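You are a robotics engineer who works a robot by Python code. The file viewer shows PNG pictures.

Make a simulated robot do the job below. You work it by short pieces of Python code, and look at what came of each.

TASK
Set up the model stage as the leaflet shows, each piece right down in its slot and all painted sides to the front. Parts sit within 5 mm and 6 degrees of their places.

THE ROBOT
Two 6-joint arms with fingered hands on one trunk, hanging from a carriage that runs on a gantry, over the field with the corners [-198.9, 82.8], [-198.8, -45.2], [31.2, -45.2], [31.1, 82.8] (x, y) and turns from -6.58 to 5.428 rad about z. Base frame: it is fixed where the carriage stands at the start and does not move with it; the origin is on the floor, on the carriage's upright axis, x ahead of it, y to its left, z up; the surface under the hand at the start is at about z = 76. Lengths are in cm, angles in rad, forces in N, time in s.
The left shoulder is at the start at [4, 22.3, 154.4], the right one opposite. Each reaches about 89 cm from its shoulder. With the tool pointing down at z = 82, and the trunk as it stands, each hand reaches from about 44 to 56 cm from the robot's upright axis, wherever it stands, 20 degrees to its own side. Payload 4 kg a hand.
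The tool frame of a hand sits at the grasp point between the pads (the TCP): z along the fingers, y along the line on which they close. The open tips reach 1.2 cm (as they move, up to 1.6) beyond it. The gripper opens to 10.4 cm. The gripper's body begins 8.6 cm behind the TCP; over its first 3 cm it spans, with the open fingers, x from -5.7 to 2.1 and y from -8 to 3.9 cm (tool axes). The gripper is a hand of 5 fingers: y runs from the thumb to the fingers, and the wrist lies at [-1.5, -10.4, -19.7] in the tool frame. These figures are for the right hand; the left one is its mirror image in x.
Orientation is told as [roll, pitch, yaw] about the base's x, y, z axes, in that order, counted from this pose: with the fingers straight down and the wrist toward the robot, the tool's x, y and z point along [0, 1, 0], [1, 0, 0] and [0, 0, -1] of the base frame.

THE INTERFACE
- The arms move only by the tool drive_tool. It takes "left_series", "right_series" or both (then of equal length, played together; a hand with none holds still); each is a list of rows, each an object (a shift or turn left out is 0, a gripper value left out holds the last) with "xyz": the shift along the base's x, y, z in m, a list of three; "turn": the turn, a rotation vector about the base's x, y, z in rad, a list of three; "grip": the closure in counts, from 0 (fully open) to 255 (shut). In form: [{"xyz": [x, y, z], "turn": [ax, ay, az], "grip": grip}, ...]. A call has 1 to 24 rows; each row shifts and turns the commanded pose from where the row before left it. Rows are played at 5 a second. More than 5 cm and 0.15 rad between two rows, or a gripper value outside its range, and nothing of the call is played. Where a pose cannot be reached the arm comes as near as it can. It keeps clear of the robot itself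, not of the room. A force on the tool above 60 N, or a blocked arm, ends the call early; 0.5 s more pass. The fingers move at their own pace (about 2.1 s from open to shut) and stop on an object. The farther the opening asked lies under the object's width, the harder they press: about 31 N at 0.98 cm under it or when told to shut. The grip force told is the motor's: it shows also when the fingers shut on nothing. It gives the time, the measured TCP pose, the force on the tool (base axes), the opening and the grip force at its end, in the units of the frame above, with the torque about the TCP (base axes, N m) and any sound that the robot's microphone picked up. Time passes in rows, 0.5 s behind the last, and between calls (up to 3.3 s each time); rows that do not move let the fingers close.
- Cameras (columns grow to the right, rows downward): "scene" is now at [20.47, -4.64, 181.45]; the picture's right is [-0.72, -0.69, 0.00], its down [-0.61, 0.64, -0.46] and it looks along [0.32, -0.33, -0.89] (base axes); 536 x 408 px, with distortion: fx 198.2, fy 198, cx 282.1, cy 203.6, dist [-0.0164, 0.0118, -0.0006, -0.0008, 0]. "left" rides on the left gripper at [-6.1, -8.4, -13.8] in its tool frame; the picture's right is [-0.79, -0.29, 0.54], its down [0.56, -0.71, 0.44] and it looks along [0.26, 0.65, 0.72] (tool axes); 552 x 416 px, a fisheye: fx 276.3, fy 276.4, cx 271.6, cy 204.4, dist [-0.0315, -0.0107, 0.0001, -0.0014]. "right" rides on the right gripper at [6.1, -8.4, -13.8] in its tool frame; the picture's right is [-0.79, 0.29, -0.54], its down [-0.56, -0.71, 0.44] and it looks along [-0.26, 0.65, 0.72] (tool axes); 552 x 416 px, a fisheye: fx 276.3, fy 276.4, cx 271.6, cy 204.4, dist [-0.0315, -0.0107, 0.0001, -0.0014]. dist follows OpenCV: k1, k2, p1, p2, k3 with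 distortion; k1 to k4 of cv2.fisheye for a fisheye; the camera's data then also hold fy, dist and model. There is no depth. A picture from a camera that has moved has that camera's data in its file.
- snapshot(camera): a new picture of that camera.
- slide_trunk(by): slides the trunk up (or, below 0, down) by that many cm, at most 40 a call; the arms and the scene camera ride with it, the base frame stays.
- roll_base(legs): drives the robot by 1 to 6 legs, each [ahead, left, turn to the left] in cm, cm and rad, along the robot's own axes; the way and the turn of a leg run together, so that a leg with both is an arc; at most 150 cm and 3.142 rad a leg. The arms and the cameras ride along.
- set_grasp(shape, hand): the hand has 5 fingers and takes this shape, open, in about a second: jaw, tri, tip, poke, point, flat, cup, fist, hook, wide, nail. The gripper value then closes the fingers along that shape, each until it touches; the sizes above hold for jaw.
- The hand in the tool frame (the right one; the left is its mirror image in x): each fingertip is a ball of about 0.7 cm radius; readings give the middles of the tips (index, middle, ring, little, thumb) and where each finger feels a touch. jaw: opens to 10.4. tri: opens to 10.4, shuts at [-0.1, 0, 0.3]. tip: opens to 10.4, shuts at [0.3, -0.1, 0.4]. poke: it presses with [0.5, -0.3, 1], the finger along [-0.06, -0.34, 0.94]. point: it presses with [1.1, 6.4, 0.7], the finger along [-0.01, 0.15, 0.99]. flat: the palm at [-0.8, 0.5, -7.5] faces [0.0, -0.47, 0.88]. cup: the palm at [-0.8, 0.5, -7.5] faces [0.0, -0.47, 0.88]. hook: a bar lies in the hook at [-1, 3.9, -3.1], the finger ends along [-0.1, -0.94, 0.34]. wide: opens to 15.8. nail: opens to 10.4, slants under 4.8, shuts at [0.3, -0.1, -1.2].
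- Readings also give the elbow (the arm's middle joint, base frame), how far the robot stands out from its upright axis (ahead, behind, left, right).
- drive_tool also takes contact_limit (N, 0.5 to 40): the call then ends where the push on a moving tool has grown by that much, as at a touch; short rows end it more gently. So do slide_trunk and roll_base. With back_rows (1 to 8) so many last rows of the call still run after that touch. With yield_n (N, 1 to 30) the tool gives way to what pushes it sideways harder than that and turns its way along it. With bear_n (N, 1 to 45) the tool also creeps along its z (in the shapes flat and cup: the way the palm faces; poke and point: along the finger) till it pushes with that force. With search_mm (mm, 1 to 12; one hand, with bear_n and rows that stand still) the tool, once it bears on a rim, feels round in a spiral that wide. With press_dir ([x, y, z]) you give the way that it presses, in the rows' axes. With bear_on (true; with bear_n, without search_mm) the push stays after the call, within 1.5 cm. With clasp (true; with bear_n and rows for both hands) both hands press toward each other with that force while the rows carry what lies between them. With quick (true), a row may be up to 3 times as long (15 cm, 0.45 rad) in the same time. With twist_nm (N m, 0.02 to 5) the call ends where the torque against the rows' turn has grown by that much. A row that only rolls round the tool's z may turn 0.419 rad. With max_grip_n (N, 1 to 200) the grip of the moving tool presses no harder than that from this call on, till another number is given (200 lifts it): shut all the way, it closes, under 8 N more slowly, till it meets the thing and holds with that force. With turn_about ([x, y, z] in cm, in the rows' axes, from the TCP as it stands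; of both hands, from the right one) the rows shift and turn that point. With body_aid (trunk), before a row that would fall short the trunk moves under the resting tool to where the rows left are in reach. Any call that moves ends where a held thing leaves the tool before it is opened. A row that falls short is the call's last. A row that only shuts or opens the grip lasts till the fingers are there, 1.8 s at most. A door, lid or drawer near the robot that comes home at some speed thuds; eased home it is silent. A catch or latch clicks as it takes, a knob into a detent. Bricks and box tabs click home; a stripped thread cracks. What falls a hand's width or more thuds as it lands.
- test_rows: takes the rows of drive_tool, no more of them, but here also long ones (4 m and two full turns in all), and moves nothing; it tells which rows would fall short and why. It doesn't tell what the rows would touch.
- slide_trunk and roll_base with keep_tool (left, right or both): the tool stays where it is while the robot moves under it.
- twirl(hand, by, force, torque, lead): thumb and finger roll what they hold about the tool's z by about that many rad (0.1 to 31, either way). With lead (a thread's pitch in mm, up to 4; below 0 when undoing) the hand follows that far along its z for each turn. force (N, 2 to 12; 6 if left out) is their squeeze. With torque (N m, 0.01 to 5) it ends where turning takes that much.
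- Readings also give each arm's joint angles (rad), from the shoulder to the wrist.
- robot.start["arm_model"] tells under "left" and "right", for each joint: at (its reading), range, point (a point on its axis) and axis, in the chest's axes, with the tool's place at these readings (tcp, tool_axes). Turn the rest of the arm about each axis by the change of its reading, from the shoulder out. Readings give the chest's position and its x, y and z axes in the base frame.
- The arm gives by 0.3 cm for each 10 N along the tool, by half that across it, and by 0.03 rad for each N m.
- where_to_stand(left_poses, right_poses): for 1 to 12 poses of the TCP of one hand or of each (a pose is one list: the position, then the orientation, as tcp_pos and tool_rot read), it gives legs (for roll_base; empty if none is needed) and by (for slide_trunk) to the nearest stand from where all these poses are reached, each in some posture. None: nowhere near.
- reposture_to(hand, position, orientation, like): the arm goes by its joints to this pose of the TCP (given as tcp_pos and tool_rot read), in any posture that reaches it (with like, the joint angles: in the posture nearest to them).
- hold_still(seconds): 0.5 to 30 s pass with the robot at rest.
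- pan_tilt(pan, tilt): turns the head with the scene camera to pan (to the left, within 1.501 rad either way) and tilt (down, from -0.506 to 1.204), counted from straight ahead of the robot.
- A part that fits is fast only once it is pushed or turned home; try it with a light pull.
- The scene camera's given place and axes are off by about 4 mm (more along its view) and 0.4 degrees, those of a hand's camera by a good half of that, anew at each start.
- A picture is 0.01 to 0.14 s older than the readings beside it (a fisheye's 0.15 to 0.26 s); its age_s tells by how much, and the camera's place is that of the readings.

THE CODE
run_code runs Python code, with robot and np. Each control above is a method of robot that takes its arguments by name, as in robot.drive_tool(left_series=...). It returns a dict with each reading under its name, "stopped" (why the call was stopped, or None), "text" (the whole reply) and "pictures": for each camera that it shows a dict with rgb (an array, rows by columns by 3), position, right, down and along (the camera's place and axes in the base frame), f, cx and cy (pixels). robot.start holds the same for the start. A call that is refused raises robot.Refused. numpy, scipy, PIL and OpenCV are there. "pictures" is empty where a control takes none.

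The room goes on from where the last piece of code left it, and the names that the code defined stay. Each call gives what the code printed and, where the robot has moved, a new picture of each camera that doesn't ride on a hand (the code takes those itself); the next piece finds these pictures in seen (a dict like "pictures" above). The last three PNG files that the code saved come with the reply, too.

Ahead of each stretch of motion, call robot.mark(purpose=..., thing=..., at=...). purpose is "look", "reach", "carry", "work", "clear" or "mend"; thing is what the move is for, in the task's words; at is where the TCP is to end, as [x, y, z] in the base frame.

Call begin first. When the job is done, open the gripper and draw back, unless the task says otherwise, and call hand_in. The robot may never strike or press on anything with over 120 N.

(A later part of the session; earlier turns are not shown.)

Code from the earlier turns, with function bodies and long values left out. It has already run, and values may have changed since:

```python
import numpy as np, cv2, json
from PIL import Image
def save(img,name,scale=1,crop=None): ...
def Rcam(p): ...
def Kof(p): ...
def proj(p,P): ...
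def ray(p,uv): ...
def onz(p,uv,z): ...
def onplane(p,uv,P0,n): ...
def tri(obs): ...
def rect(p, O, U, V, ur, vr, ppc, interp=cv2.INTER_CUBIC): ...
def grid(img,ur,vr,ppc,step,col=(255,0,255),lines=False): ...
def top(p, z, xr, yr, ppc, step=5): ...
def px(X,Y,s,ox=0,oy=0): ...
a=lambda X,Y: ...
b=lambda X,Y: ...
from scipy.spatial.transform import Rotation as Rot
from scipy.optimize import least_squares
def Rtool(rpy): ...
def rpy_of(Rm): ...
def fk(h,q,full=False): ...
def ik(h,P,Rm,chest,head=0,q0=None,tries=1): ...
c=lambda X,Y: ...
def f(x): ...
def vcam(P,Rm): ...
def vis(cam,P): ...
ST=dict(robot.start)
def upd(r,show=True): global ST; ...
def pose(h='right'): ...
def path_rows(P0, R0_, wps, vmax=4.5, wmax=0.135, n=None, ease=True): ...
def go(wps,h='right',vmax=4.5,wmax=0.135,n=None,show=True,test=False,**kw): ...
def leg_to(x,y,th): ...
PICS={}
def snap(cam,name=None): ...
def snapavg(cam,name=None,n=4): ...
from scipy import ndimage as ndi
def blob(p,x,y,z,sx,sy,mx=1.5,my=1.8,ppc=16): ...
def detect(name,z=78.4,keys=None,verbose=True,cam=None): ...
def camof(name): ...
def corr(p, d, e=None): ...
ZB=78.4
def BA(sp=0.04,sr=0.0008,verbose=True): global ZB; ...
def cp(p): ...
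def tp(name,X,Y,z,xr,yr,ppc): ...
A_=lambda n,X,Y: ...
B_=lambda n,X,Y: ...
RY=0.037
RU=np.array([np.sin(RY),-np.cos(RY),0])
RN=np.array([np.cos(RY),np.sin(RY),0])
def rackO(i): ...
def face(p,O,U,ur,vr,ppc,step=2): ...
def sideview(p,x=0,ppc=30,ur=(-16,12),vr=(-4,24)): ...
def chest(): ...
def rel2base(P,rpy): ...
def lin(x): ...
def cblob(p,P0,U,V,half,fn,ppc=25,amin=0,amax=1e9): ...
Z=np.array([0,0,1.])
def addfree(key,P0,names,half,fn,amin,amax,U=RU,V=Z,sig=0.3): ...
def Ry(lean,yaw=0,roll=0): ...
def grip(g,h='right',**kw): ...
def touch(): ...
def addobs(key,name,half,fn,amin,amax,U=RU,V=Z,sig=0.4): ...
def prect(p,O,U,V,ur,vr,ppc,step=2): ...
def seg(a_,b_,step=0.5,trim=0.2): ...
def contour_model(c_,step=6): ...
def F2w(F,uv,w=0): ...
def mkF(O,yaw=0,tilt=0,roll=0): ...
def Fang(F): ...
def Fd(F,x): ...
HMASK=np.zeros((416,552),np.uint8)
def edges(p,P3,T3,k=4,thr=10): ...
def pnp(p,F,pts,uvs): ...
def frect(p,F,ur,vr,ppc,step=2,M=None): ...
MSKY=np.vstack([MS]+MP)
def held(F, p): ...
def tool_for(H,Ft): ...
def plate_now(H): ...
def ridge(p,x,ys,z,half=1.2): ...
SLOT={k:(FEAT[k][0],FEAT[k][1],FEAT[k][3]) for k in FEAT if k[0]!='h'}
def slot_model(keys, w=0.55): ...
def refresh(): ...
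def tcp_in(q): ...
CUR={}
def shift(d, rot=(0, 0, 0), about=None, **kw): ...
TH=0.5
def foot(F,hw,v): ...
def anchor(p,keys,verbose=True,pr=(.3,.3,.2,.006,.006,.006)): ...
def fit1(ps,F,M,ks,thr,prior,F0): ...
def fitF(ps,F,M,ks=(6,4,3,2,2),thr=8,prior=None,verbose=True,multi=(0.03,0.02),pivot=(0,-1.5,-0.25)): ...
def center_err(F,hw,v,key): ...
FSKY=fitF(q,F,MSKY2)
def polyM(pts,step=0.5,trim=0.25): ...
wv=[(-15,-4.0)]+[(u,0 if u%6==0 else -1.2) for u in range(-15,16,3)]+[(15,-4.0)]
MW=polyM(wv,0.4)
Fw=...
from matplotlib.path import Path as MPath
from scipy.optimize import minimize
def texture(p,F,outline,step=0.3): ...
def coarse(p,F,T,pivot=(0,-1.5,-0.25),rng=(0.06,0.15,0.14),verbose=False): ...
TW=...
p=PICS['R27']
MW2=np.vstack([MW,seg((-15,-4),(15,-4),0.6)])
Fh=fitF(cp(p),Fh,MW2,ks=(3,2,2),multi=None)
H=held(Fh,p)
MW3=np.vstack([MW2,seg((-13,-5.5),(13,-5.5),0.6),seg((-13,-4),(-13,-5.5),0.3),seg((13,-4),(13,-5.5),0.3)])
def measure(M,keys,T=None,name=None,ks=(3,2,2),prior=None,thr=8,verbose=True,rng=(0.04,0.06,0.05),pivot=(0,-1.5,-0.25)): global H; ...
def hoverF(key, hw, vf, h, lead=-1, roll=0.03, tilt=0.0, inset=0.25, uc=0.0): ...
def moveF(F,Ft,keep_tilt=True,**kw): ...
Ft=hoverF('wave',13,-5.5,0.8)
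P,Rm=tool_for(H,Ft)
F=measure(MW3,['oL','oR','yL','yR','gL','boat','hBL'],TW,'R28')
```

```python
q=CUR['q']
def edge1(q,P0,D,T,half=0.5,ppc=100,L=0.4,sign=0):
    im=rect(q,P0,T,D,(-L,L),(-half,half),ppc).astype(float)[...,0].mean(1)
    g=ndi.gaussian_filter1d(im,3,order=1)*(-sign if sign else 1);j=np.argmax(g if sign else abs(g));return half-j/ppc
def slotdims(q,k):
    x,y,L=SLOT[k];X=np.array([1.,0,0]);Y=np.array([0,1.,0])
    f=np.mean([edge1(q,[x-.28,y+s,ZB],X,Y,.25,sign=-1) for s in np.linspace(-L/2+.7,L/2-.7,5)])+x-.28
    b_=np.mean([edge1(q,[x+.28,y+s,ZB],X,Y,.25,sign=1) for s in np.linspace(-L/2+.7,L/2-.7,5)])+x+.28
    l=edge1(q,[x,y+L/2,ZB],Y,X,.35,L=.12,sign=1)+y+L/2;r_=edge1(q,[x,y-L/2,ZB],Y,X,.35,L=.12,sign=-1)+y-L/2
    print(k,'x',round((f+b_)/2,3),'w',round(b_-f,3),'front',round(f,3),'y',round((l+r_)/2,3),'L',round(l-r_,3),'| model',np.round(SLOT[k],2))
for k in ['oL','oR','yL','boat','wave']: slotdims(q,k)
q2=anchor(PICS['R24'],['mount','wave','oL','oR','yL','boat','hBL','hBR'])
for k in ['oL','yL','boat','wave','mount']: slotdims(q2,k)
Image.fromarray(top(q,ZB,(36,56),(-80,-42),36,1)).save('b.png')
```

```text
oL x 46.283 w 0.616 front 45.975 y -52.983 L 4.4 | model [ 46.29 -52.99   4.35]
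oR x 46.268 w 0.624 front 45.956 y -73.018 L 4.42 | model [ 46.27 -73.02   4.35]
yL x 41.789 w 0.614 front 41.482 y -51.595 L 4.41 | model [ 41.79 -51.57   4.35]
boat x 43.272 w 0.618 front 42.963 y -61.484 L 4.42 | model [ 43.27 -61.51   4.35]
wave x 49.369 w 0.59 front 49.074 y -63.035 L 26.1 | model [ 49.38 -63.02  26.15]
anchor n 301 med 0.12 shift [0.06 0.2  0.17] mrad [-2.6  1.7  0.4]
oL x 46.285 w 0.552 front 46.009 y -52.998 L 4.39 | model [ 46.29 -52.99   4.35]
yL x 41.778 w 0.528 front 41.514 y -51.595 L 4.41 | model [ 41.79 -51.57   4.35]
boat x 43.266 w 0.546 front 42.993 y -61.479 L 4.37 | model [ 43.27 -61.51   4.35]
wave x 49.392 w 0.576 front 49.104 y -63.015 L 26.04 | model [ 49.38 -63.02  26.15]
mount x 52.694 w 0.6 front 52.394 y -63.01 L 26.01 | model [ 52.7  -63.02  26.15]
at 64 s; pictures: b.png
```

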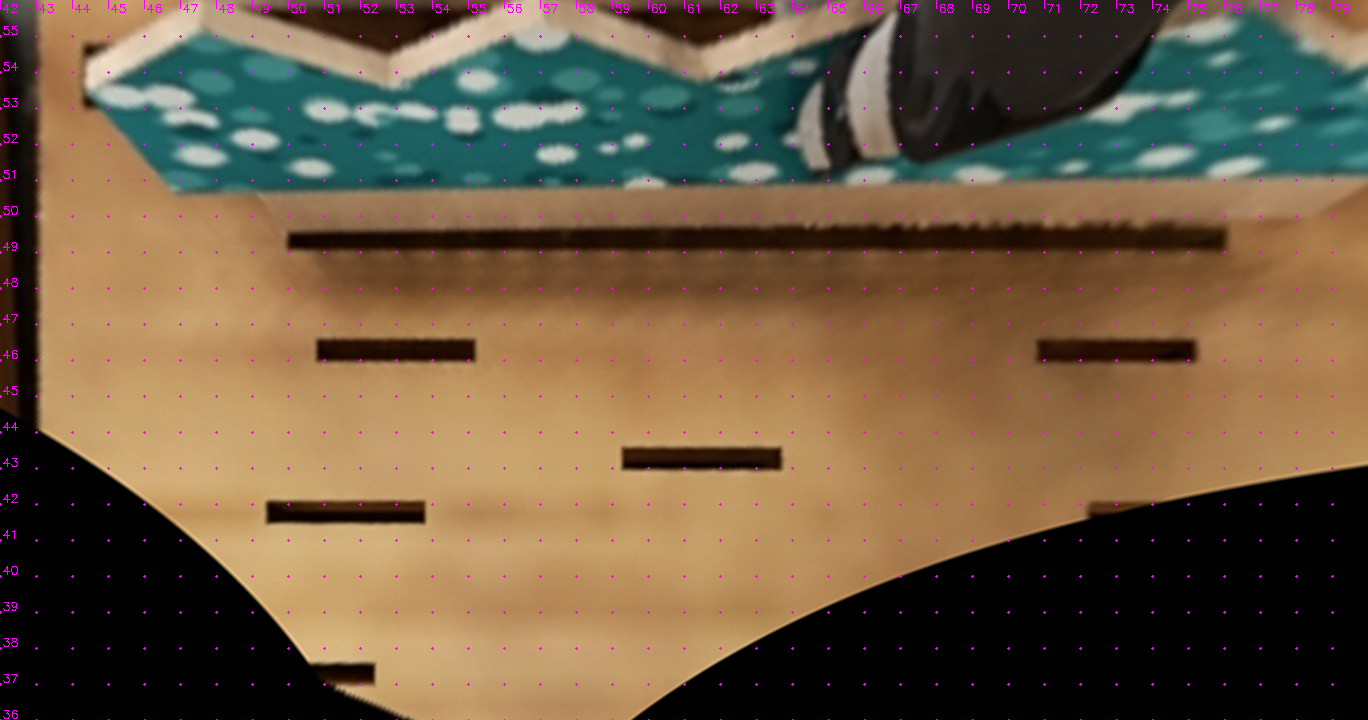

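```python
TH=0.6
for k in ('oL','oR','yL','yR','gL','gR','boat'): SLOT[k]=SLOT[k][:2]+(4.41,)
SLOT['boat']=(43.27,-61.485,4.41);SLOT['yL']=(41.79,-51.59,4.41);SLOT['wave']=(49.38,-63.02,26.08);SLOT['mount']=(52.70,-63.02,26.08)
slot_model.__defaults__=(0.6,)
def rowsfor(dP,rv,n,**kw): return [dict({'xyz':[float(v)/100/n for v in dP],'turn':[float(v)/n for v in rv]},**kw) for _ in range(n)]
def tcp_delta(rv,about,d=(0,0,0),Pm=None):
    Pm=CUR['P'] if Pm is None else Pm;ab=np.array(about,float)
    return ab+Rot.from_rotvec(rv).apply(Pm-ab)+np.array(d,float)-Pm
def corner_in(F,key,hw,vf,lead=-1,depth=0.45,inset=0.25,uc=0.0,lim=3):
    s_=SLOT[key];c_=F2w(F,(uc+lead*hw,vf),-TH/2)[0];h=c_[2]-ZB
    rv=np.array([0,0,-Fang(F)[0]]);h1=min(h,0.3)
    d=np.array([s_[0]-c_[0],s_[1]-lead*(hw-inset)-c_[1],h1-h])
    rows=rowsfor(tcp_delta(rv,c_,d),rv,3)+rowsfor([0,0,-(h1+depth)],[0,0,0],int(np.ceil((h1+depth)/0.15)))
    return upd(robot.drive_tool(right_series=rows,contact_limit=lim))
def level_press(F,key,hw,vf,lead=-1,tab=1.5,uc=0.0,lim=12,extra=0.45,push=0.06,untilt=0):
    s_=SLOT[key];c_=F2w(F,(uc+lead*hw,vf),-TH/2)[0];a_=Fang(F)
    dy=s_[1]-lead*(hw+push)-c_[1];rv=np.array([-a_[2],0,-a_[0]*0.5])
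    rem=tab-(ZB-c_[2])
    rows=rowsfor([0,dy,0],[0,0,0],2)+rowsfor(tcp_delta(rv,c_,[0,lead*push,-0.1]),rv,3)+rowsfor([untilt,0,-(rem-0.1+extra)],[0,0,0],6)
    return upd(robot.drive_tool(right_series=rows,contact_limit=lim))
robot.mark(purpose='work',thing='waves into their slot',at=[49.4,-63,82.0])
KW=['oL','oR','yL','yR','gL','boat']
F=measure(MW3,KW,TW)
corner_in(F,'wave',13,-5.5)
F=measure(MW3,KW,TW,'R29');c_,e=center_err(F,13,-5.5,'wave')
Image.fromarray(top(CUR['q'],ZB,(44,56),(-80,-42),36,1)).save('b.png')
```

```text
anchor n 99 med 0.09 shift [0.02 0.12 0.19] mrad [ 0.7  0.4 -3.8]
fit n 159 of 183 score 116 med 0.14 O [ 48.94 -63.15  86.35] yaw,tilt,roll [-0.0066, -0.0034, -0.0281]
t 65.7 stopped None | R [49.34, -63.09, 83.33] [-0.022, -0.159, 0.068] F [0.1, -0.3, -1.0] T [0.02, -0.02, 0.0] w 0.01 gf 25.3 | base [-6.25, -40.02, 0.002]
   extra {'right_touch': [[0.56, 0.31, 0.31], [-1.09, 0.09, 0.33], None, None, [-0.03, -0.34, 0.29]], "right joints allow a turn about the tool's z of": [1.047, -1.571]}
anchor n 96 med 0.1 shift [0.02 0.06 0.16] mrad [ 0.2  1.  -1.6]
fit n 160 of 183 score 114 med 0.13 O [ 49.17 -63.07  85.05] yaw,tilt,roll [-0.0029, -0.0022, -0.0282]
foot [[49.49, -50.23, 79.18], [49.42, -76.23, 79.92]] err x L/R [0.11 0.04] y -0.21 z [-0.39  0.35]
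at 66 s; pictures: scene, b.png
```

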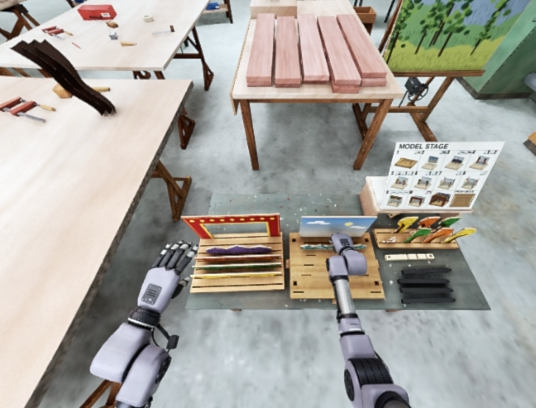

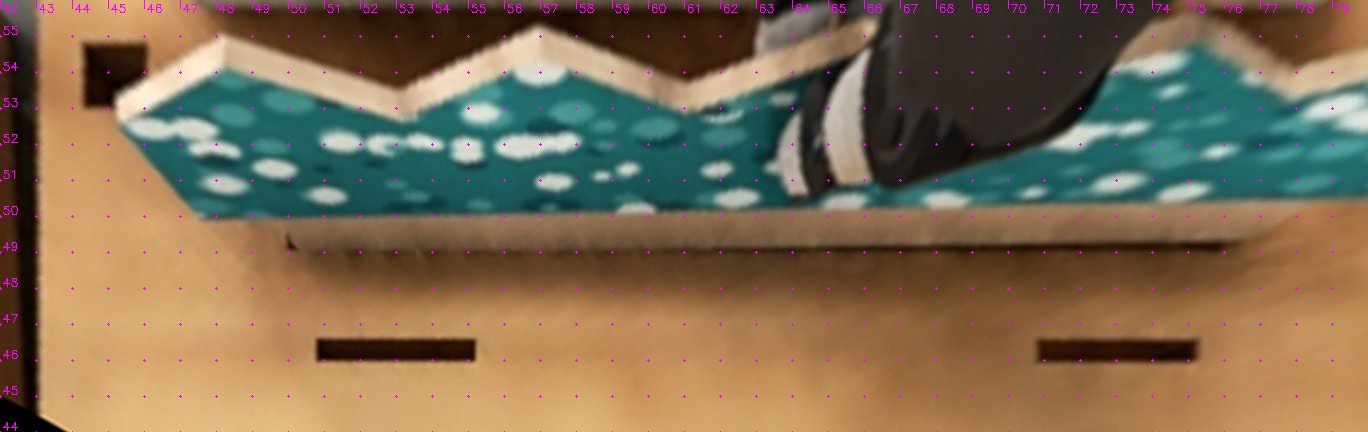

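```python
level_press(F,'wave',13,-5.5,untilt=-0.05)
F=measure(MW2,KW,TW,'R30');c_,e=center_err(F,13,-5.5,'wave')
Image.fromarray(top(CUR['q'],ZB,(44,56),(-80,-42),36,1)).save('b.png');print(H[0])
```

```text
t 68.8 stopped stopped in row 11 (right hand): the force on the tool changed by as much as was asked; the commanded pose now lies on the row's line, as far along as the tool got | R [49.55, -63.0, 81.96] [0.004, -0.161, 0.069] F [-1.6, 0.2, 2.0] T [0.01, 0.02, 0.0] w 0.01 gf 25.7 | base [-6.25, -40.02, 0.002]
   extra {'right_touch': [[0.58, 0.3, 0.23], [-1.01, 0.16, 0.29], None, None, [0.04, -0.42, 0.44]], "right joints allow a turn about the tool's z of": [1.745, -1.396], 'stopped in row 11 (right hand)': "the force on the tool changed by as much as was asked; the commanded pose now lies on the row's line, as far along as the tool got"}
anchor n 96 med 0.14 shift [0.12 0.03 0.08] mrad [-1.3  1.1 -1.1]
fit n 110 of 132 score 84 med 0.14 O [ 49.25 -62.97  83.6 ] yaw,tilt,roll [-0.0022, -0.0269, -0.0016]
foot [[49.43, -49.97, 78.08], [49.38, -75.98, 78.12]] err x L/R [ 0.05 -0.  ] y 0.04 z [-1.49 -1.45]
[ 0.07 -0.14 -1.61]
at 69 s; pictures: scene, b.png
```

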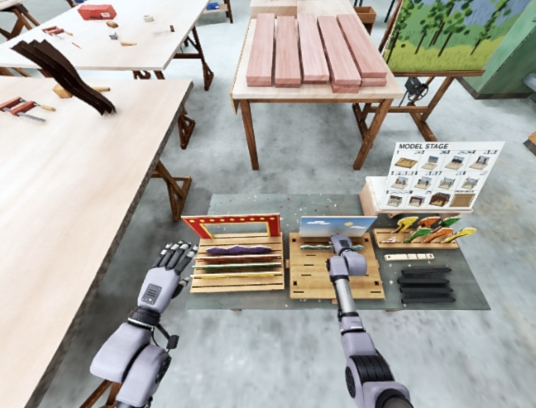

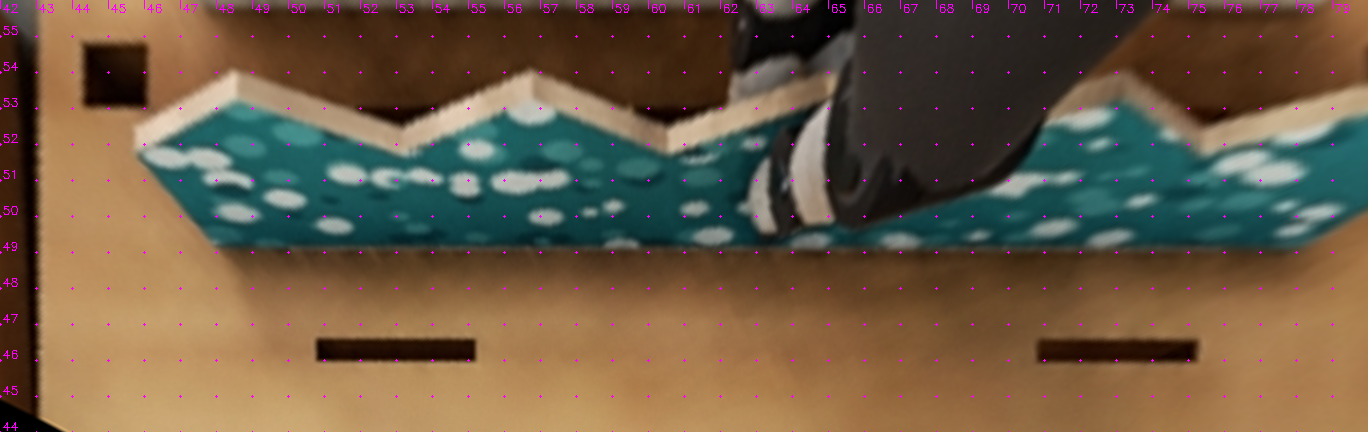

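```python
print(ST['stands out'],ST['chest position'])
def release(up=(0,0,0.1),g=208):
    return upd(robot.drive_tool(right_series=[{'xyz':[u/100 for u in up],'grip':g},{},{}]),False)
robot.mark(purpose='clear',thing='waves',at=[48,-63,92])
release()
P,Rm=pose()
go([(P+[0,0,3],),([45,-63,92.5],Ry(0.157,RY+0.06))],vmax=3.5)
p=snap('right','R31');q=anchor(p,KW+['gR','hBL']);fitF(q,F,MW2,multi=None)
robot.mark(purpose='reach',thing='mountains',at=[48.4,-19.2,86.0])
upd(robot.roll_base(legs=[leg_to(-3.2,3.6,0.0)]))
p=snap('right','R32');save(p['rgb'],'a.png',2)
Image.fromarray(face(cp(p),rackO(4)-RN*0.3,RU,(-20,20),(76,90),35,1)).save('b.png')
```

```text
[60.2, 19.7, 42.7, 29.4] [-6.62, -39.98, 143.3]
t 71.9 stopped None | R [44.88, -63.1, 92.56] [0.002, -0.158, 0.09] F [-0.5, 0.0, 0.4] T [0.02, -0.02, 0.0] w 1.98 gf 0.0 | base [-6.25, -40.02, 0.002]
   extra {"right joints allow a turn about the tool's z of": [0.349, -2.618]}
anchor n 158 med 0.08 shift [ 0.14  0.22 -0.05] mrad [-2.1  2.6 -0.9]
fit n 122 of 132 score 84 med 0.17 O [ 49.12 -62.95  83.5 ] yaw,tilt,roll [-0.0046, 0.0111, -0.005]
t 74.8 stopped None | R [47.79, -19.56, 92.55] [0.003, -0.158, 0.088] F [-0.1, -0.2, 0.2] T [-0.02, -0.02, -0.01] w 1.98 gf 0.1 | base [-3.62, 3.54, 0.005]
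at 75 s; pictures: scene, a.png, b.png
```

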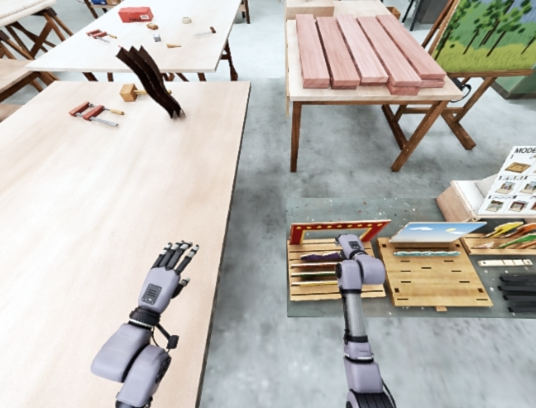

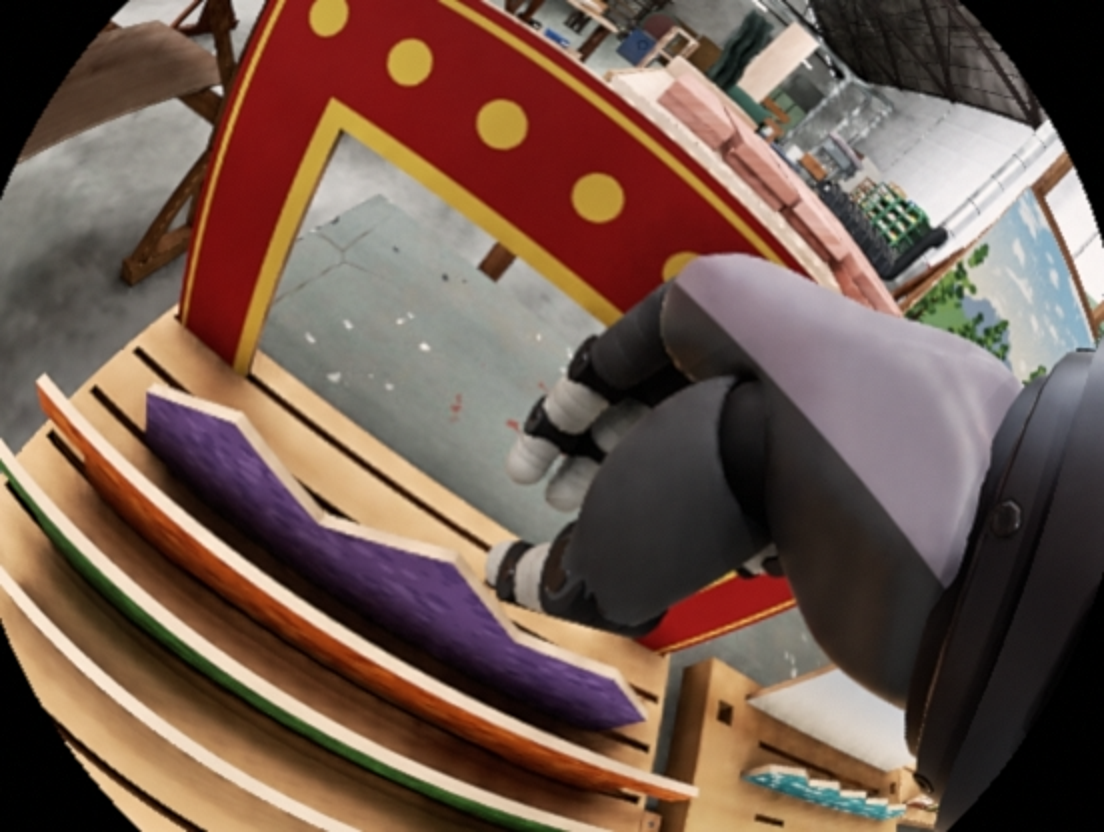

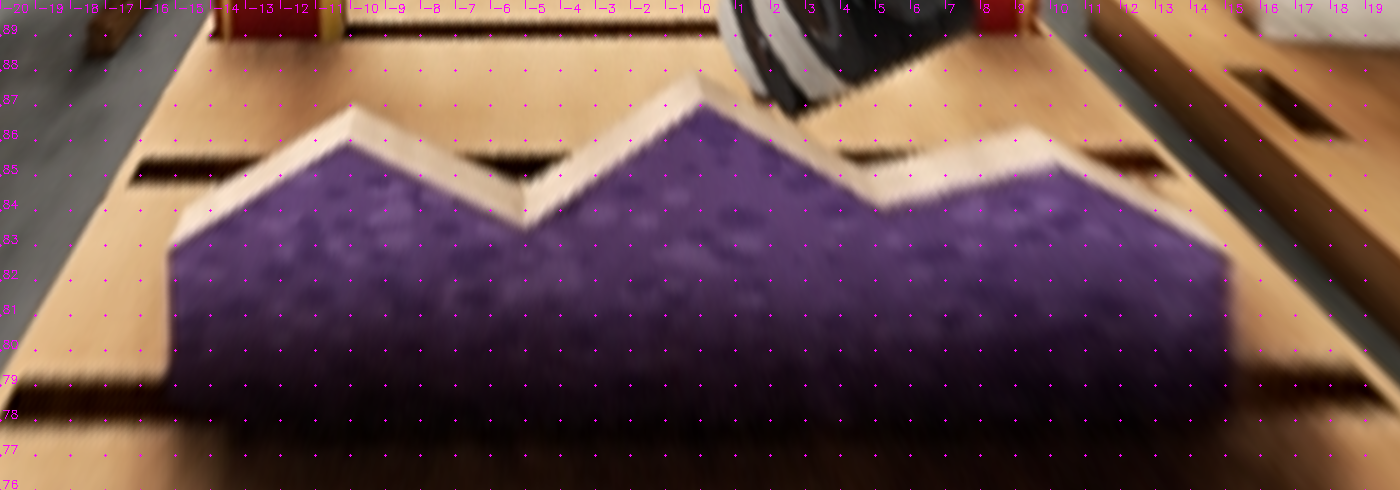

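```python
def refine_poly(ps,Fs,pts,free,step=0.4,it=3,k=3):
    # free: list of (vertex, axis) to adjust; poses are refitted too
    pts=np.array(pts,float)
    for _ in range(it):
        M=polyM(pts,step);ns=[len(seg(pts[i],pts[i+1],step,0.25)) for i in range(len(pts)-1)]
        Fs=[fitF(p,F,M,ks=(k,2),multi=None,verbose=False,prior=np.array([.5,.5,.5,.03,.03,.03])) for p,F in zip(ps,Fs)]
        si=np.repeat(np.arange(len(ns)),ns);t=np.array([np.linalg.norm(m[:2]-pts[i])/np.linalg.norm(pts[i+1]-pts[i]) for m,i in zip(M,si)])
        E=[edges(p,F2w(F,M),M[:,2:3]*F[1][:,0]+M[:,3:4]*F[1][:,1],k,8) for p,F in zip(ps,Fs)]
        def mk(x):
            q=pts.copy()
            for (i,a_),d in zip(free,x): q[i,a_]+=d
            return q
        def f(x):
            q=mk(x);m=q[si]*(1-t[:,None])+q[si+1]*t[:,None]
            return np.concatenate([((proj(p,F2w(F,m[ok]))-e[ok])*n[ok]).sum(1)/0.3 for p,F,(e,n,ok) in zip(ps,Fs,E)]+[x/0.5])
        pts=mk(least_squares(f,np.zeros(len(free)),loss='cauchy').x)
    return pts,Fs
mt=[(-15,-8.0),(-15,-4.3),(-10,-1.2),(-5,-3.6),(0,0),(5,-3.05),(10,-1.75),(15,-4.5),(15,-8.0)]
mt,(Fm,)=refine_poly([cp('R32')],[mkF(rackO(4)-RN*0.3+Z*87.1,RY)],mt,[(i,1) for i in(1,2,3,5,6,7)])
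print(mt.round(2).tolist(),Fm[0],Fang(Fm))
MM=polyM(mt,0.4);TM=texture(cp('R32'),Fm,[(-15,-6)]+list(map(tuple,mt[1:-1]))+[(15,-6)])
G=F2w(Fm,(0,-1.55),-0.3)[0]+[0,0.1,0];print(G)
go([(G+[0,0,2.3],None,211)],vmax=2.5)
r=go([(G,)],vmax=1.2,contact_limit=4)
if not r['stopped']:
    r=grip(255,max_grip_n=25)
    p=snap('right','R33');Fm2=fitF(cp(p),Fm,MM,multi=(0.02,0.01),prior=np.array([1,1,1,.05,.05,.05]));H=held(Fm2,p)
    robot.mark(purpose='carry',thing='mountains',at=[52.2,-63,87.2])
    P,Rm=pose()
    go([(P+[0,0,2.5],),(P+[-0.3,0,8.5],Ry(0.28,0.06))],vmax=2)
    F=measure(MM,None,TM,'R34',rng=(0.06,0.15,0.12))
    Image.fromarray(frect(CUR['q'],F,(-17,17),(-13,2),40,1,M=MM)).save('b.png');print(H[0])
```

```text
[[-15.0, -8.0], [-15.0, -4.31], [-10.0, -1.14], [-5.0, -3.67], [0.0, 0.0], [5.0, -3.03], [10.0, -1.77], [15.0, -4.46], [15.0, -8.0]] [ 47.94 -19.21  87.49] [0.04 0.02 0.  ]
[ 48.27 -19.09  85.95]
t 75.6 stopped None | R [48.14, -18.94, 88.18] [0.003, -0.158, 0.088] F [-0.6, 1.2, -0.8] T [-0.03, 0.01, 0.0] w 1.85 gf 0.1 | base [-3.61, 3.58, 0.005]
   extra {"right joints allow a turn about the tool's z of": [0.524, -2.967]}
t 77.0 stopped None | R [48.41, -19.13, 85.81] [0.003, -0.158, 0.088] F [-0.5, 0.1, 0.5] T [0.01, -0.03, 0.0] w 1.85 gf 0.0 | base [-3.61, 3.58, 0.005]
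   extra {"right joints allow a turn about the tool's z of": [0.698, -2.618]}
t 78.6 stopped None | R [48.39, -19.12, 85.8] [0.003, -0.156, 0.088] F [-0.6, 0.4, 0.1] T [-0.02, 0.01, 0.01] w 0.04 gf 25.5 | base [-3.61, 3.58, 0.005]
   extra {'left_mean force': [0.24, 0.07, 0.14], 'right_mean force': [0.05, 0.09, 0.14], 'right_touch': [[0.6, 0.23, 0.29], [-1.06, 0.23, 0.32], None, None, [-0.15, -0.42, 0.3]], "right joints allow a turn about the tool's z of": [0.698, -2.618]}
fit n 78 of 97 score 69 med 0.09 O [ 47.8  -19.26  87.66] yaw,tilt,roll [0.0362, 0.0182, 0.011]
t 80.3 stopped None | R [48.04, -19.32, 94.33] [-0.001, -0.279, 0.056] F [0.8, -0.2, -0.5] T [0.01, 0.0, 0.0] w 0.04 gf 25.4 | base [-3.61, 3.58, 0.005]
   extra {'right_touch': [[0.68, 0.27, 0.32], [-0.96, 0.14, 0.36], None, None, [-0.13, -0.41, 0.23]], "right joints allow a turn about the tool's z of": [0.349, -2.443]}
fit n 78 of 97 score 65 med 0.09 O [ 47.22 -19.41  96.14] yaw,tilt,roll [-0.0026, 0.1366, 0.0049]
[-0.04 -0.3  -1.97]
at 80 s; pictures: scene, b.png
```

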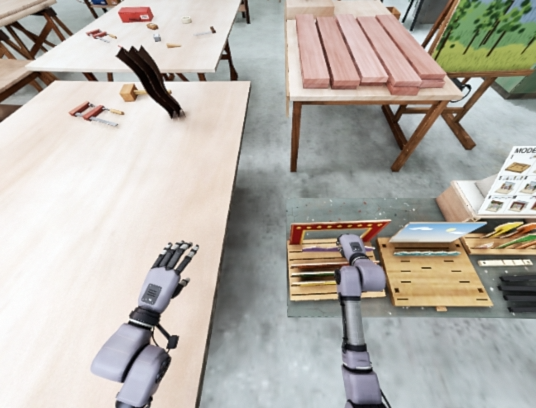

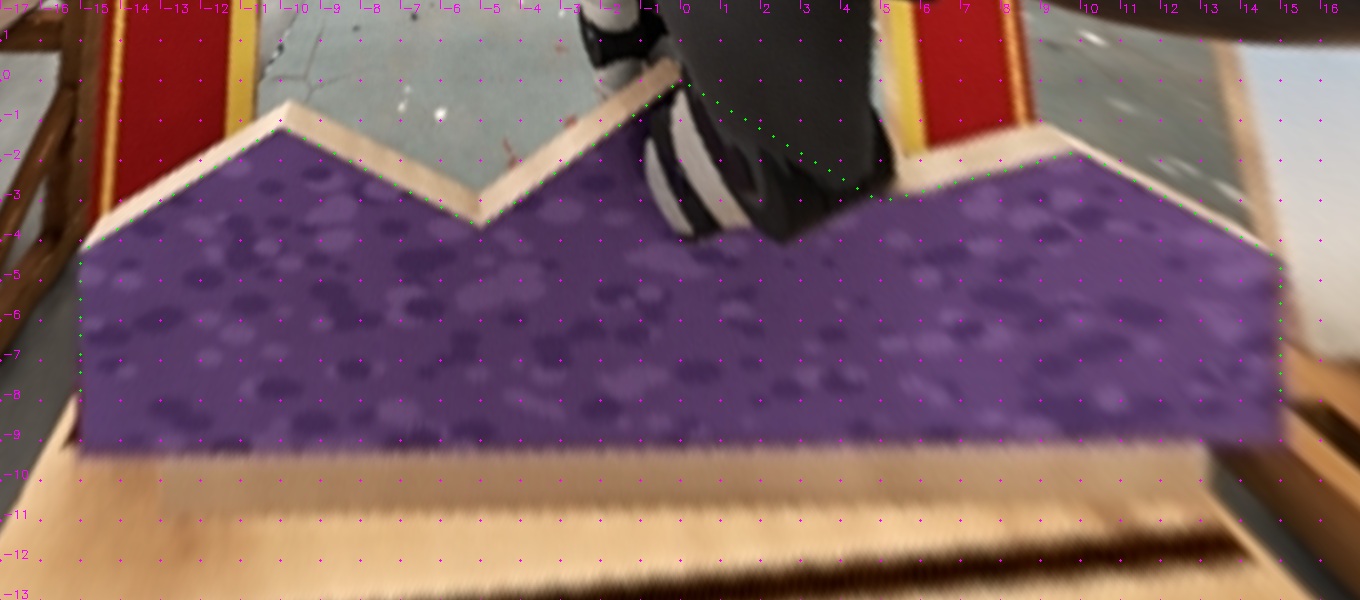

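```python
def refine_joint(ps,Fs,shape,x0,use=None,step=0.4,it=4,k=3,sig=0.5):
    # shape(x) -> list of segments (a,b); use: per picture a list of segment numbers
    x=np.array(x0,float);Fs=list(Fs);use=use or [None]*len(ps)
    for i_ in range(it):
        S=np.array(shape(x),float);ns=[max(2,int(np.linalg.norm(s[1]-s[0])/step)) for s in S]
        si=np.repeat(np.arange(len(S)),ns);t=np.concatenate([(np.arange(n)+.5)/n for n in ns])[:,None]
        pts=lambda x:(lambda S:S[si,0]*(1-t)+S[si,1]*t)(np.array(shape(x),float))
        T=(S[:,1]-S[:,0]);T=(T/np.linalg.norm(T,axis=1)[:,None])[si];E=[]
        for p,F,u in zip(ps,Fs,use):
            e,n,ok=edges(p,F2w(F,pts(x)),T[:,:1]*F[1][:,0]+T[:,1:]*F[1][:,1],k if i_<it-1 else 2,8)
            if u is not None: ok&=np.isin(si,u)
            E.append((e,n,ok))
        def f(d):
            m=pts(x+d[:len(x)]);r=[d[:len(x)]/sig]
            for j,(p,F,(e,n,ok)) in enumerate(zip(ps,Fs,E)):
                dd=d[len(x)+6*j:len(x)+6*j+6];r+=[((proj(p,F2w(Fd(F,dd),m[ok]))-e[ok])*n[ok]).sum(1)/0.3,dd/np.array([.5,.5,.5,.05,.05,.05])]
            return np.concatenate(r)
        r=least_squares(f,np.zeros(len(x)+6*len(ps)),loss='soft_l1' if i_<it-1 else 'cauchy');d=r.x
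        Fs=[Fd(F,d[len(x)+6*j:len(x)+6*j+6]) for j,F in enumerate(Fs)];x=x+d[:len(x)]
    print('shape',x.round(2).tolist(),'med',round(float(np.median(abs(r.fun)))*.3,2))
    return x,Fs
def chain(pts): return [(pts[i],pts[i+1]) for i in range(len(pts)-1)]
def segsM(S,step=0.4): return np.vstack([seg(a_,b_,step,0.25) for a_,b_ in S])
def mshape(x): return chain([(-15,x[6]),(-15,x[0]),(-10,x[1]),(-5,x[2]),(0,0),(5,x[3]),(10,x[4]),(15,x[5]),(15,x[6]),(-15,x[6])])
xm,(Fm,F)=refine_joint([cp('R32'),cp('R34')],[Fm,F],mshape,[-4.31,-1.14,-3.67,-3.03,-1.77,-4.46,-9.2],use=[list(range(8)),None],k=4)
print(Fm[0],Fang(Fm),F[0],Fang(F));H=held(F,PICS['R34']);print(H[0])
VM=xm[6]-1.5
MM2=segsM(mshape(xm));MM3=np.vstack([MM2,seg((-13,VM),(13,VM),0.6)])
TM=texture(cp('R34'),F,[s[0] for s in mshape(xm)])
Image.fromarray(frect(cp('R34'),F,(-17,17),(-13,2),40,1,M=MM3)).save('b.png')
```

```text
shape [-4.04, -1.0, -3.53, -3.02, -1.83, -4.55, -9.03] med 0.06
[ 47.98 -19.21  87.41] [ 0.04  0.01 -0.  ] [ 47.27 -19.4   96.07] [-0.    0.13 -0.  ]
[-0.04 -0.26 -1.89]
at 80 s; pictures: b.png
```

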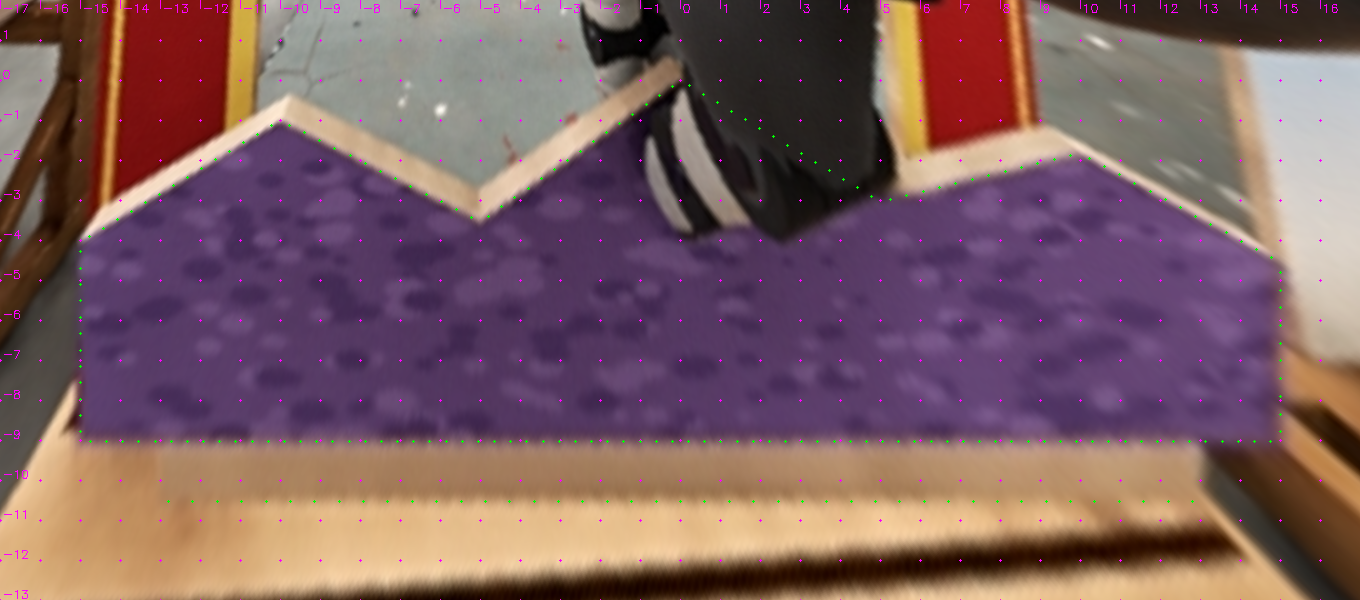

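```python
upd(robot.roll_base(legs=[leg_to(-2.6,-40.1,0.003)]))
Ft=hoverF('mount',13,VM,0.8,roll=0.022,tilt=0.12)
P,Rm=tool_for(H,Ft);print(P,rpy_of(Rm))
go([(P+[-0.3,0,4.2],Rm),(P,Rm)],vmax=2)
F=measure(MM2,KW,TM,'R35');c_,e=center_err(F,13,VM,'mount');print(ST['stands out'][0]+ST['chest position'][0])
save(CUR['p']['rgb'],'a.png',2)
```

```text
t 83.2 stopped None | R [48.81, -63.0, 94.46] [-0.001, -0.278, 0.054] F [0.1, 0.1, -1.1] T [0.02, 0.02, -0.01] w 0.0 gf 25.3 | base [-2.68, -39.84, -0.001]
   extra {'right_touch': [[0.56, 0.29, 0.23], [-1.02, 0.06, 0.33], None, None, [0.0, -0.38, 0.32]]}
[ 51.87 -62.99  89.32] [-0.02 -0.27  0.06]
t 84.6 stopped None | R [51.75, -63.06, 89.32] [-0.015, -0.276, 0.06] F [0.1, 0.0, -1.2] T [0.0, 0.01, 0.02] w 0.0 gf 25.4 | base [-2.68, -39.88, -0.001]
   extra {'right_touch': [[0.58, 0.27, 0.36], [-1.03, 0.12, 0.25], None, None, [-0.02, -0.45, 0.25]], "right joints allow a turn about the tool's z of": [0.524, -2.967]}
anchor n 81 med 0.05 shift [0.01 0.21 0.22] mrad [-2.5 -1.1 -1.6]
fit n 118 of 177 score 39 med 0.55 O [ 50.91 -62.92  91.29] yaw,tilt,roll [-0.0367, 0.2555, -0.0138]
foot [[54.37, -50.19, 81.01], [53.33, -76.17, 81.35]] err x L/R [1.67 0.63] y -0.16 z [1.44 1.79]
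55.68
at 85 s; pictures: scene, a.png
```

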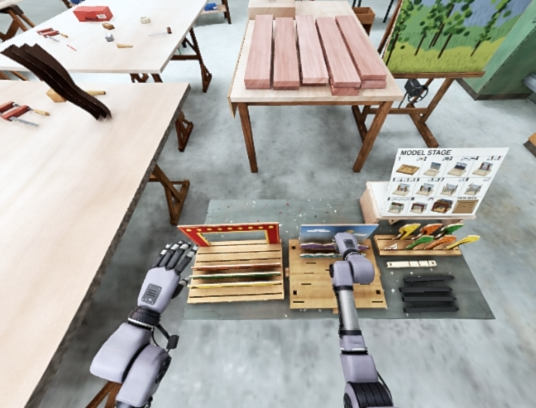

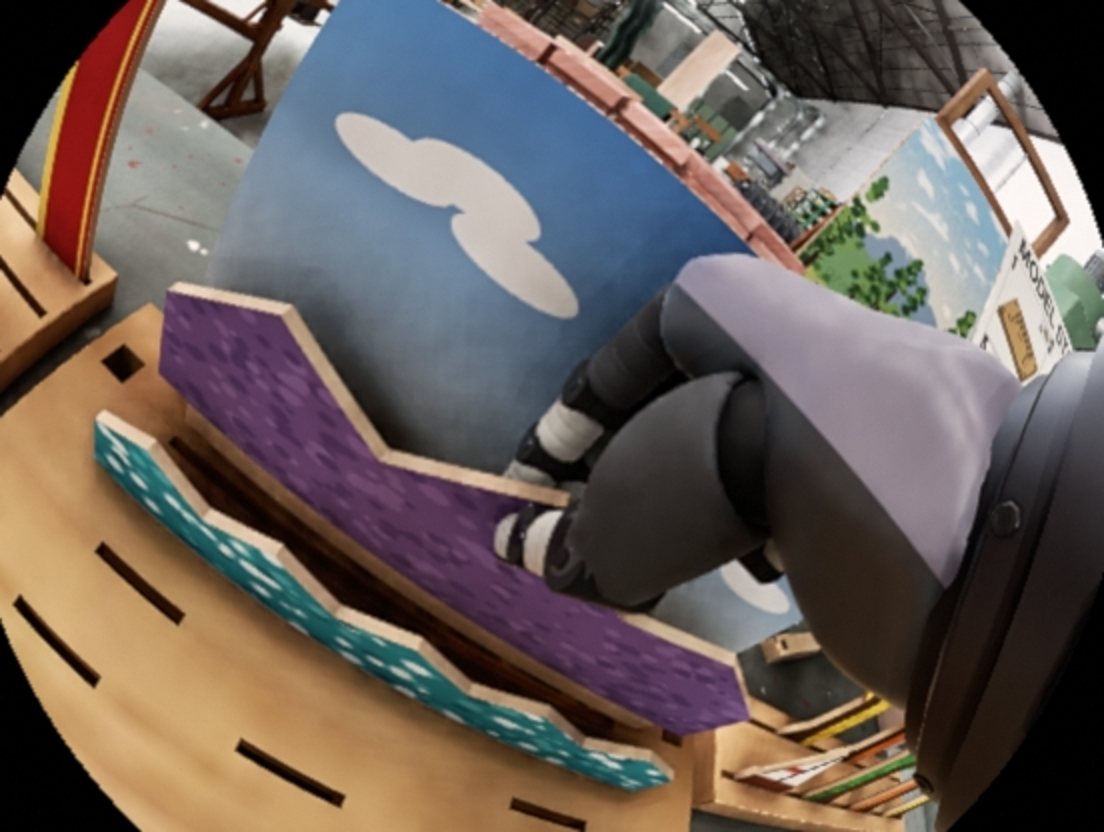

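```python
def measure(M,keys,T=None,name=None,prior=None,thr=8,verbose=True,rng=(0.04,0.06,0.05),pivot=(0,-1.5,-0.25),multi=(0.025,0.02)):
    global H
    p=snap('right',name);q=anchor(p,keys,verbose) if keys else cp(p);q['raw']=p
    P,Rm=tcp_in(q);F0=(P+Rm@H[0],Rm@H[1]);pv=np.array(pivot);C=F0[0]+F0[1]@pv
    starts=[(F0,(3,2,2)),(F0,(6,4,3,2,2))]
    if T is not None: starts.append((coarse(q,F0,T,pivot,rng),(3,2,2)))
    if multi:
        for rv in [(0,s*multi[0],0) for s in(-2,-1,1,2)]+[(s*multi[1],0,0) for s in(-1,1)]+[(0,0,s*multi[1]) for s in(-2,-1,1,2)]:
            dR=Rot.from_rotvec(rv).as_matrix();starts.append(((C+dR@(F0[0]-C),dR@F0[1]),(4,3,2,2)))
    best=max((fit1([q],G_,M,ks,thr,prior,(F0[0],F0[1],pv)) for G_,ks in starts),key=lambda o:o[1]);F=best[0]
    if verbose: print('fit n',best[3],'of',len(M),'score',round(best[1]),'med',round(float(best[2]),2),'O',F[0],'yaw,tilt,roll',np.round(Fang(F),4).tolist())
    H=(Rm.T@(F[0]-P),Rm.T@F[1]);CUR.update(q=q,F=F,P=P,R=Rm,p=p)
    return F
H=held(fitF(cp('R34'),mkF([47.27,-19.4,96.07],0,0.13,0),MM2,multi=None,verbose=False),PICS['R34'])
F=measure(MM2,KW,TM,'R35');c_,e=center_err(F,13,VM,'mount')
Image.fromarray(frect(CUR['q'],F,(-17,17),(-13,2),36,1,M=MM3)).save('b.png')
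fitF(CUR['q'],FSKY,MSKY[MSKY[:,0]<0],multi=None,prior=np.array([.3,.3,.3,.05,.05,.05]))
```

```text
anchor n 81 med 0.06 shift [0.01 0.21 0.22] mrad [-2.4 -1.1 -1.6]
fit n 160 of 177 score 145 med 0.07 O [ 51.16 -63.    91.34] yaw,tilt,roll [-0.0413, 0.1412, -0.0154]
foot [[53.5, -50.25, 80.76], [52.37, -76.23, 81.16]] err x L/R [ 0.8  -0.33] y -0.22 z [1.19 1.59]
fit n 115 of 136 score 69 med 0.23 O [ 55.66 -62.91  99.62] yaw,tilt,roll [-0.0163, -0.0073, -0.0057]
at 85 s; pictures: b.png
```

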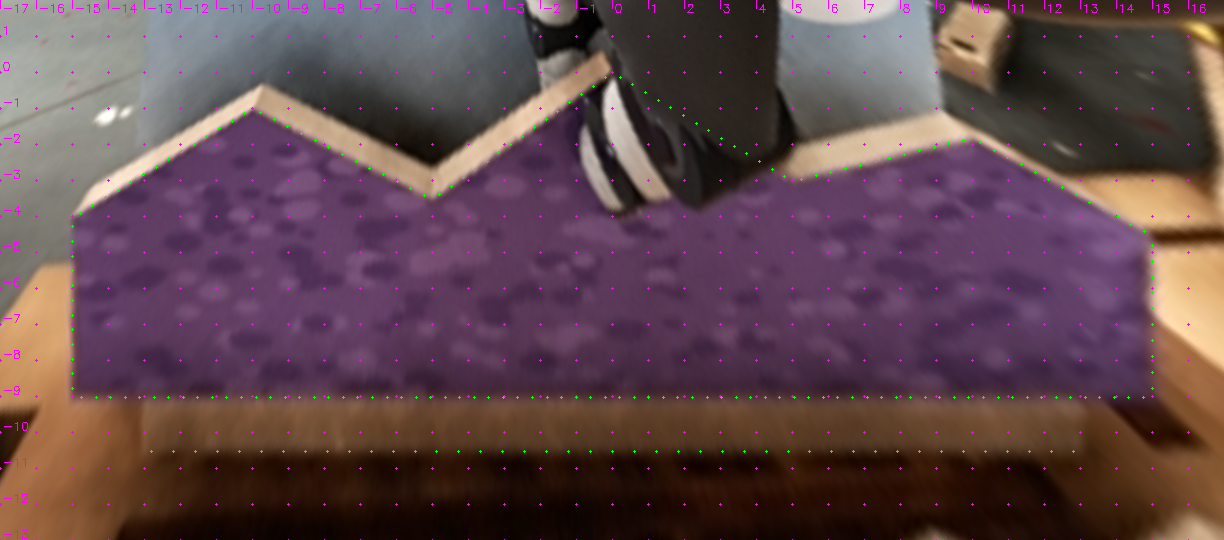

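```python
def to_hover(F,key,hw,vf,h,lead=-1,roll=None,inset=0.25,uc=0.0,dx=0.0,n=4,gy=1.0):
    s_=SLOT[key];c_=F2w(F,(uc+lead*hw,vf),-TH/2)[0];a_=Fang(F)
    rv=np.array([0 if roll is None else lead*roll-a_[2],0,-a_[0]*gy])
    d=np.array([s_[0]+dx-c_[0],s_[1]-lead*(hw-inset)-c_[1],ZB+h-c_[2]])
    return upd(robot.drive_tool(right_series=rowsfor(tcp_delta(rv,c_,d),rv,n)))
robot.mark(purpose='work',thing='mountains into their slot',at=[52.6,-63,87.1])
to_hover(F,'mount',13,VM,0.35,roll=0.022,dx=-0.06)
F=measure(MM2,KW,TM,'R36');c_,e=center_err(F,13,VM,'mount');print(ST['stands out'][0]+ST['chest position'][0])
```

```text
t 85.7 stopped None | R [51.62, -63.18, 88.52] [-0.025, -0.275, 0.1] F [0.4, -0.5, -0.3] T [0.01, 0.01, 0.02] w 0.0 gf 24.9 | base [-2.68, -39.88, -0.001]
   extra {'right_touch': [[0.57, 0.32, 0.35], [-1.07, 0.09, 0.28], None, None, [0.08, -0.4, 0.33]], "right joints allow a turn about the tool's z of": [0.698, -2.967]}
anchor n 84 med 0.07 shift [0.14 0.13 0.24] mrad [-0.1 -1.5 -5.5]
fit n 160 of 177 score 147 med 0.07 O [ 50.93 -63.15  90.53] yaw,tilt,roll [0.0046, 0.1411, -0.0253]
foot [[52.69, -50.41, 79.82], [52.72, -76.4, 80.48]] err x L/R [-0.01  0.02] y -0.38 z [0.25 0.91]
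55.470000000000006
at 86 s; pictures: scene
```

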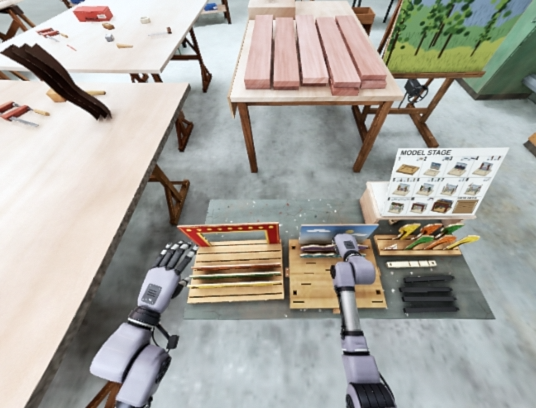

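```python
rows=rowsfor([0.01,0.05,-0.25],[0,0,-0.002],2)+rowsfor([0.05,0,-0.42],[0,0,0],3)
upd(robot.drive_tool(right_series=rows,contact_limit=3))
F=measure(MM2,KW,TM,'R37');c_,e=center_err(F,13,VM,'mount');print(ST['stands out'][0]+ST['chest position'][0])
```

```text
t 87.2 stopped None | R [51.68, -63.14, 87.85] [-0.025, -0.275, 0.1] F [-1.2, 0.9, 0.4] T [-0.03, 0.0, 0.0] w 0.0 gf 24.7 | base [-2.68, -39.88, -0.001]
   extra {'right_touch': [[0.66, 0.31, 0.25], [-0.93, 0.11, 0.33], None, None, [0.08, -0.43, 0.34]], "right joints allow a turn about the tool's z of": [0.698, -2.967]}
anchor n 84 med 0.07 shift [0.07 0.07 0.1 ] mrad [-2.  -1.4 -0.6]
fit n 159 of 177 score 143 med 0.08 O [ 50.95 -63.04  89.79] yaw,tilt,roll [0.0013, 0.1427, -0.0289]
foot [[52.78, -50.34, 79.03], [52.7, -76.33, 79.79]] err x L/R [0.08 0.  ] y -0.32 z [-0.53  0.22]
55.58
at 87 s; pictures: scene
```

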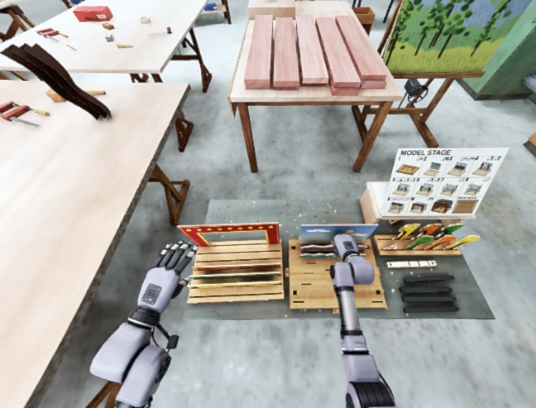

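```python
c_=F2w(F,(-13,VM),-TH/2)[0];rv=np.array([0.029,0,0])
rows=rowsfor([0,0.37,0],[0,0,0],2)+rowsfor(tcp_delta(rv,c_,[0,-0.03,0]),rv,4)
upd(robot.drive_tool(right_series=rows,contact_limit=5))
F=measure(MM2,KW,TM,'R38');c_,e=center_err(F,13,VM,'mount');print(ST['stands out'][0]+ST['chest position'][0])
P,Rm=pose()
go([(P+[1.0,0,-1.0],Ry(0.56,0.085))],test=True,n=10)
```

```text
t 89.2 stopped stopped in row 6 (right hand): the force on the tool changed by as much as was asked; the commanded pose now lies on the row's line, as far along as the tool got | R [51.74, -62.94, 87.84] [0.0, -0.275, 0.091] F [0.8, 0.8, 1.2] T [-0.04, -0.01, -0.01] w 0.0 gf 25.0 | base [-2.68, -39.88, -0.001]
   extra {'right_touch': [[0.61, 0.26, 0.32], [-0.97, 0.09, 0.35], None, None, [-0.03, -0.41, 0.33]], "right joints allow a turn about the tool's z of": [0.698, -2.967], 'stopped in row 6 (right hand)': "the force on the tool changed by as much as was asked; the commanded pose now lies on the row's line, as far along as the tool got"}
anchor n 82 med 0.06 shift [-0.05  0.18  0.03] mrad [-1.8 -0.3 -2.6]
fit n 160 of 177 score 144 med 0.07 O [ 51.03 -62.79  89.72] yaw,tilt,roll [-0.0016, 0.1312, -0.0325]
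foot [[52.78, -50.13, 78.9], [52.63, -76.13, 79.75]] err x L/R [ 0.08 -0.07] y -0.11 z [-0.67  0.18]
55.589999999999996
10 every row is in reach
right fingertips at the last pose, as now bent (base frame): [[53.4, -62.1, 86.8], [53.4, -63.7, 86.8], [49.0, -65.8, 92.2], [48.7, -67.4, 92.4], [52.1, -62.8, 86.2]]
at 89 s; pictures: scene
```

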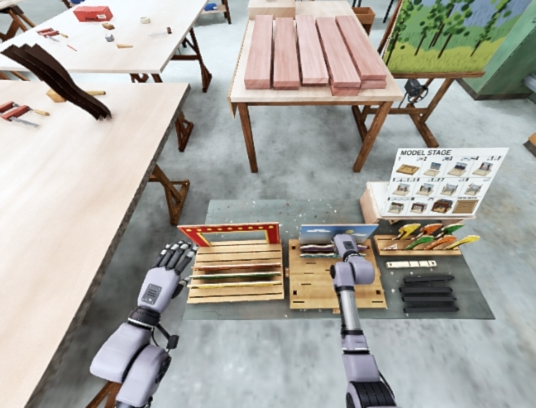

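```python
P,Rm=pose()
rows=[{'xyz':[0,0.0008,0.0005],'grip':255},{'xyz':[0,0.0008,0]}]+path_rows(P,Rm,[(P+[0.85,0,-0.05],Ry(0.52,0.075))],n=7)
upd(robot.drive_tool(right_series=rows,max_grip_n=10,contact_limit=6))
P,Rm=pose();p=snap('right');q=anchor(p,KW);q['raw']=p;P,Rm=tcp_in(q)
F0=mkF([52.1,-62.9,89.6],0,0.03,-0.015);H=(Rm.T@(F0[0]-P),Rm.T@F0[1])
F=measure(MM2,KW,TM,'R39');c_,e=center_err(F,13,VM,'mount');print(ST['stands out'][0]+ST['chest position'][0])
save(CUR['p']['rgb'],'a.png',2)
```

```text
t 91.4 stopped None | R [52.27, -62.62, 87.7] [-0.009, -0.511, 0.082] F [-1.5, -0.1, -0.7] T [0.0, 0.13, 0.01] w 0.09 gf 10.2 | base [-2.68, -39.88, -0.001]
   extra {'right_touch': [[0.71, 0.42, 0.04], [-1.05, 0.23, 0.19], None, None, [-0.13, -0.5, 0.5]], "right joints allow a turn about the tool's z of": [0.0, -2.967]}
anchor n 36 med 0.05 shift [-0.06  0.03  0.09] mrad [ 0.9  0.1 -0.4]
anchor n 36 med 0.05 shift [-0.06  0.02  0.09] mrad [ 1.   0.1 -0.4]
fit n 157 of 177 score 82 med 0.25 O [ 51.88 -63.04  89.75] yaw,tilt,roll [0.0196, 0.0301, -0.0105]
foot [[52.25, -50.14, 79.1], [52.75, -76.14, 79.38]] err x L/R [-0.45  0.05] y -0.12 z [-0.47 -0.19]
55.35
at 91 s; pictures: scene, a.png
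```

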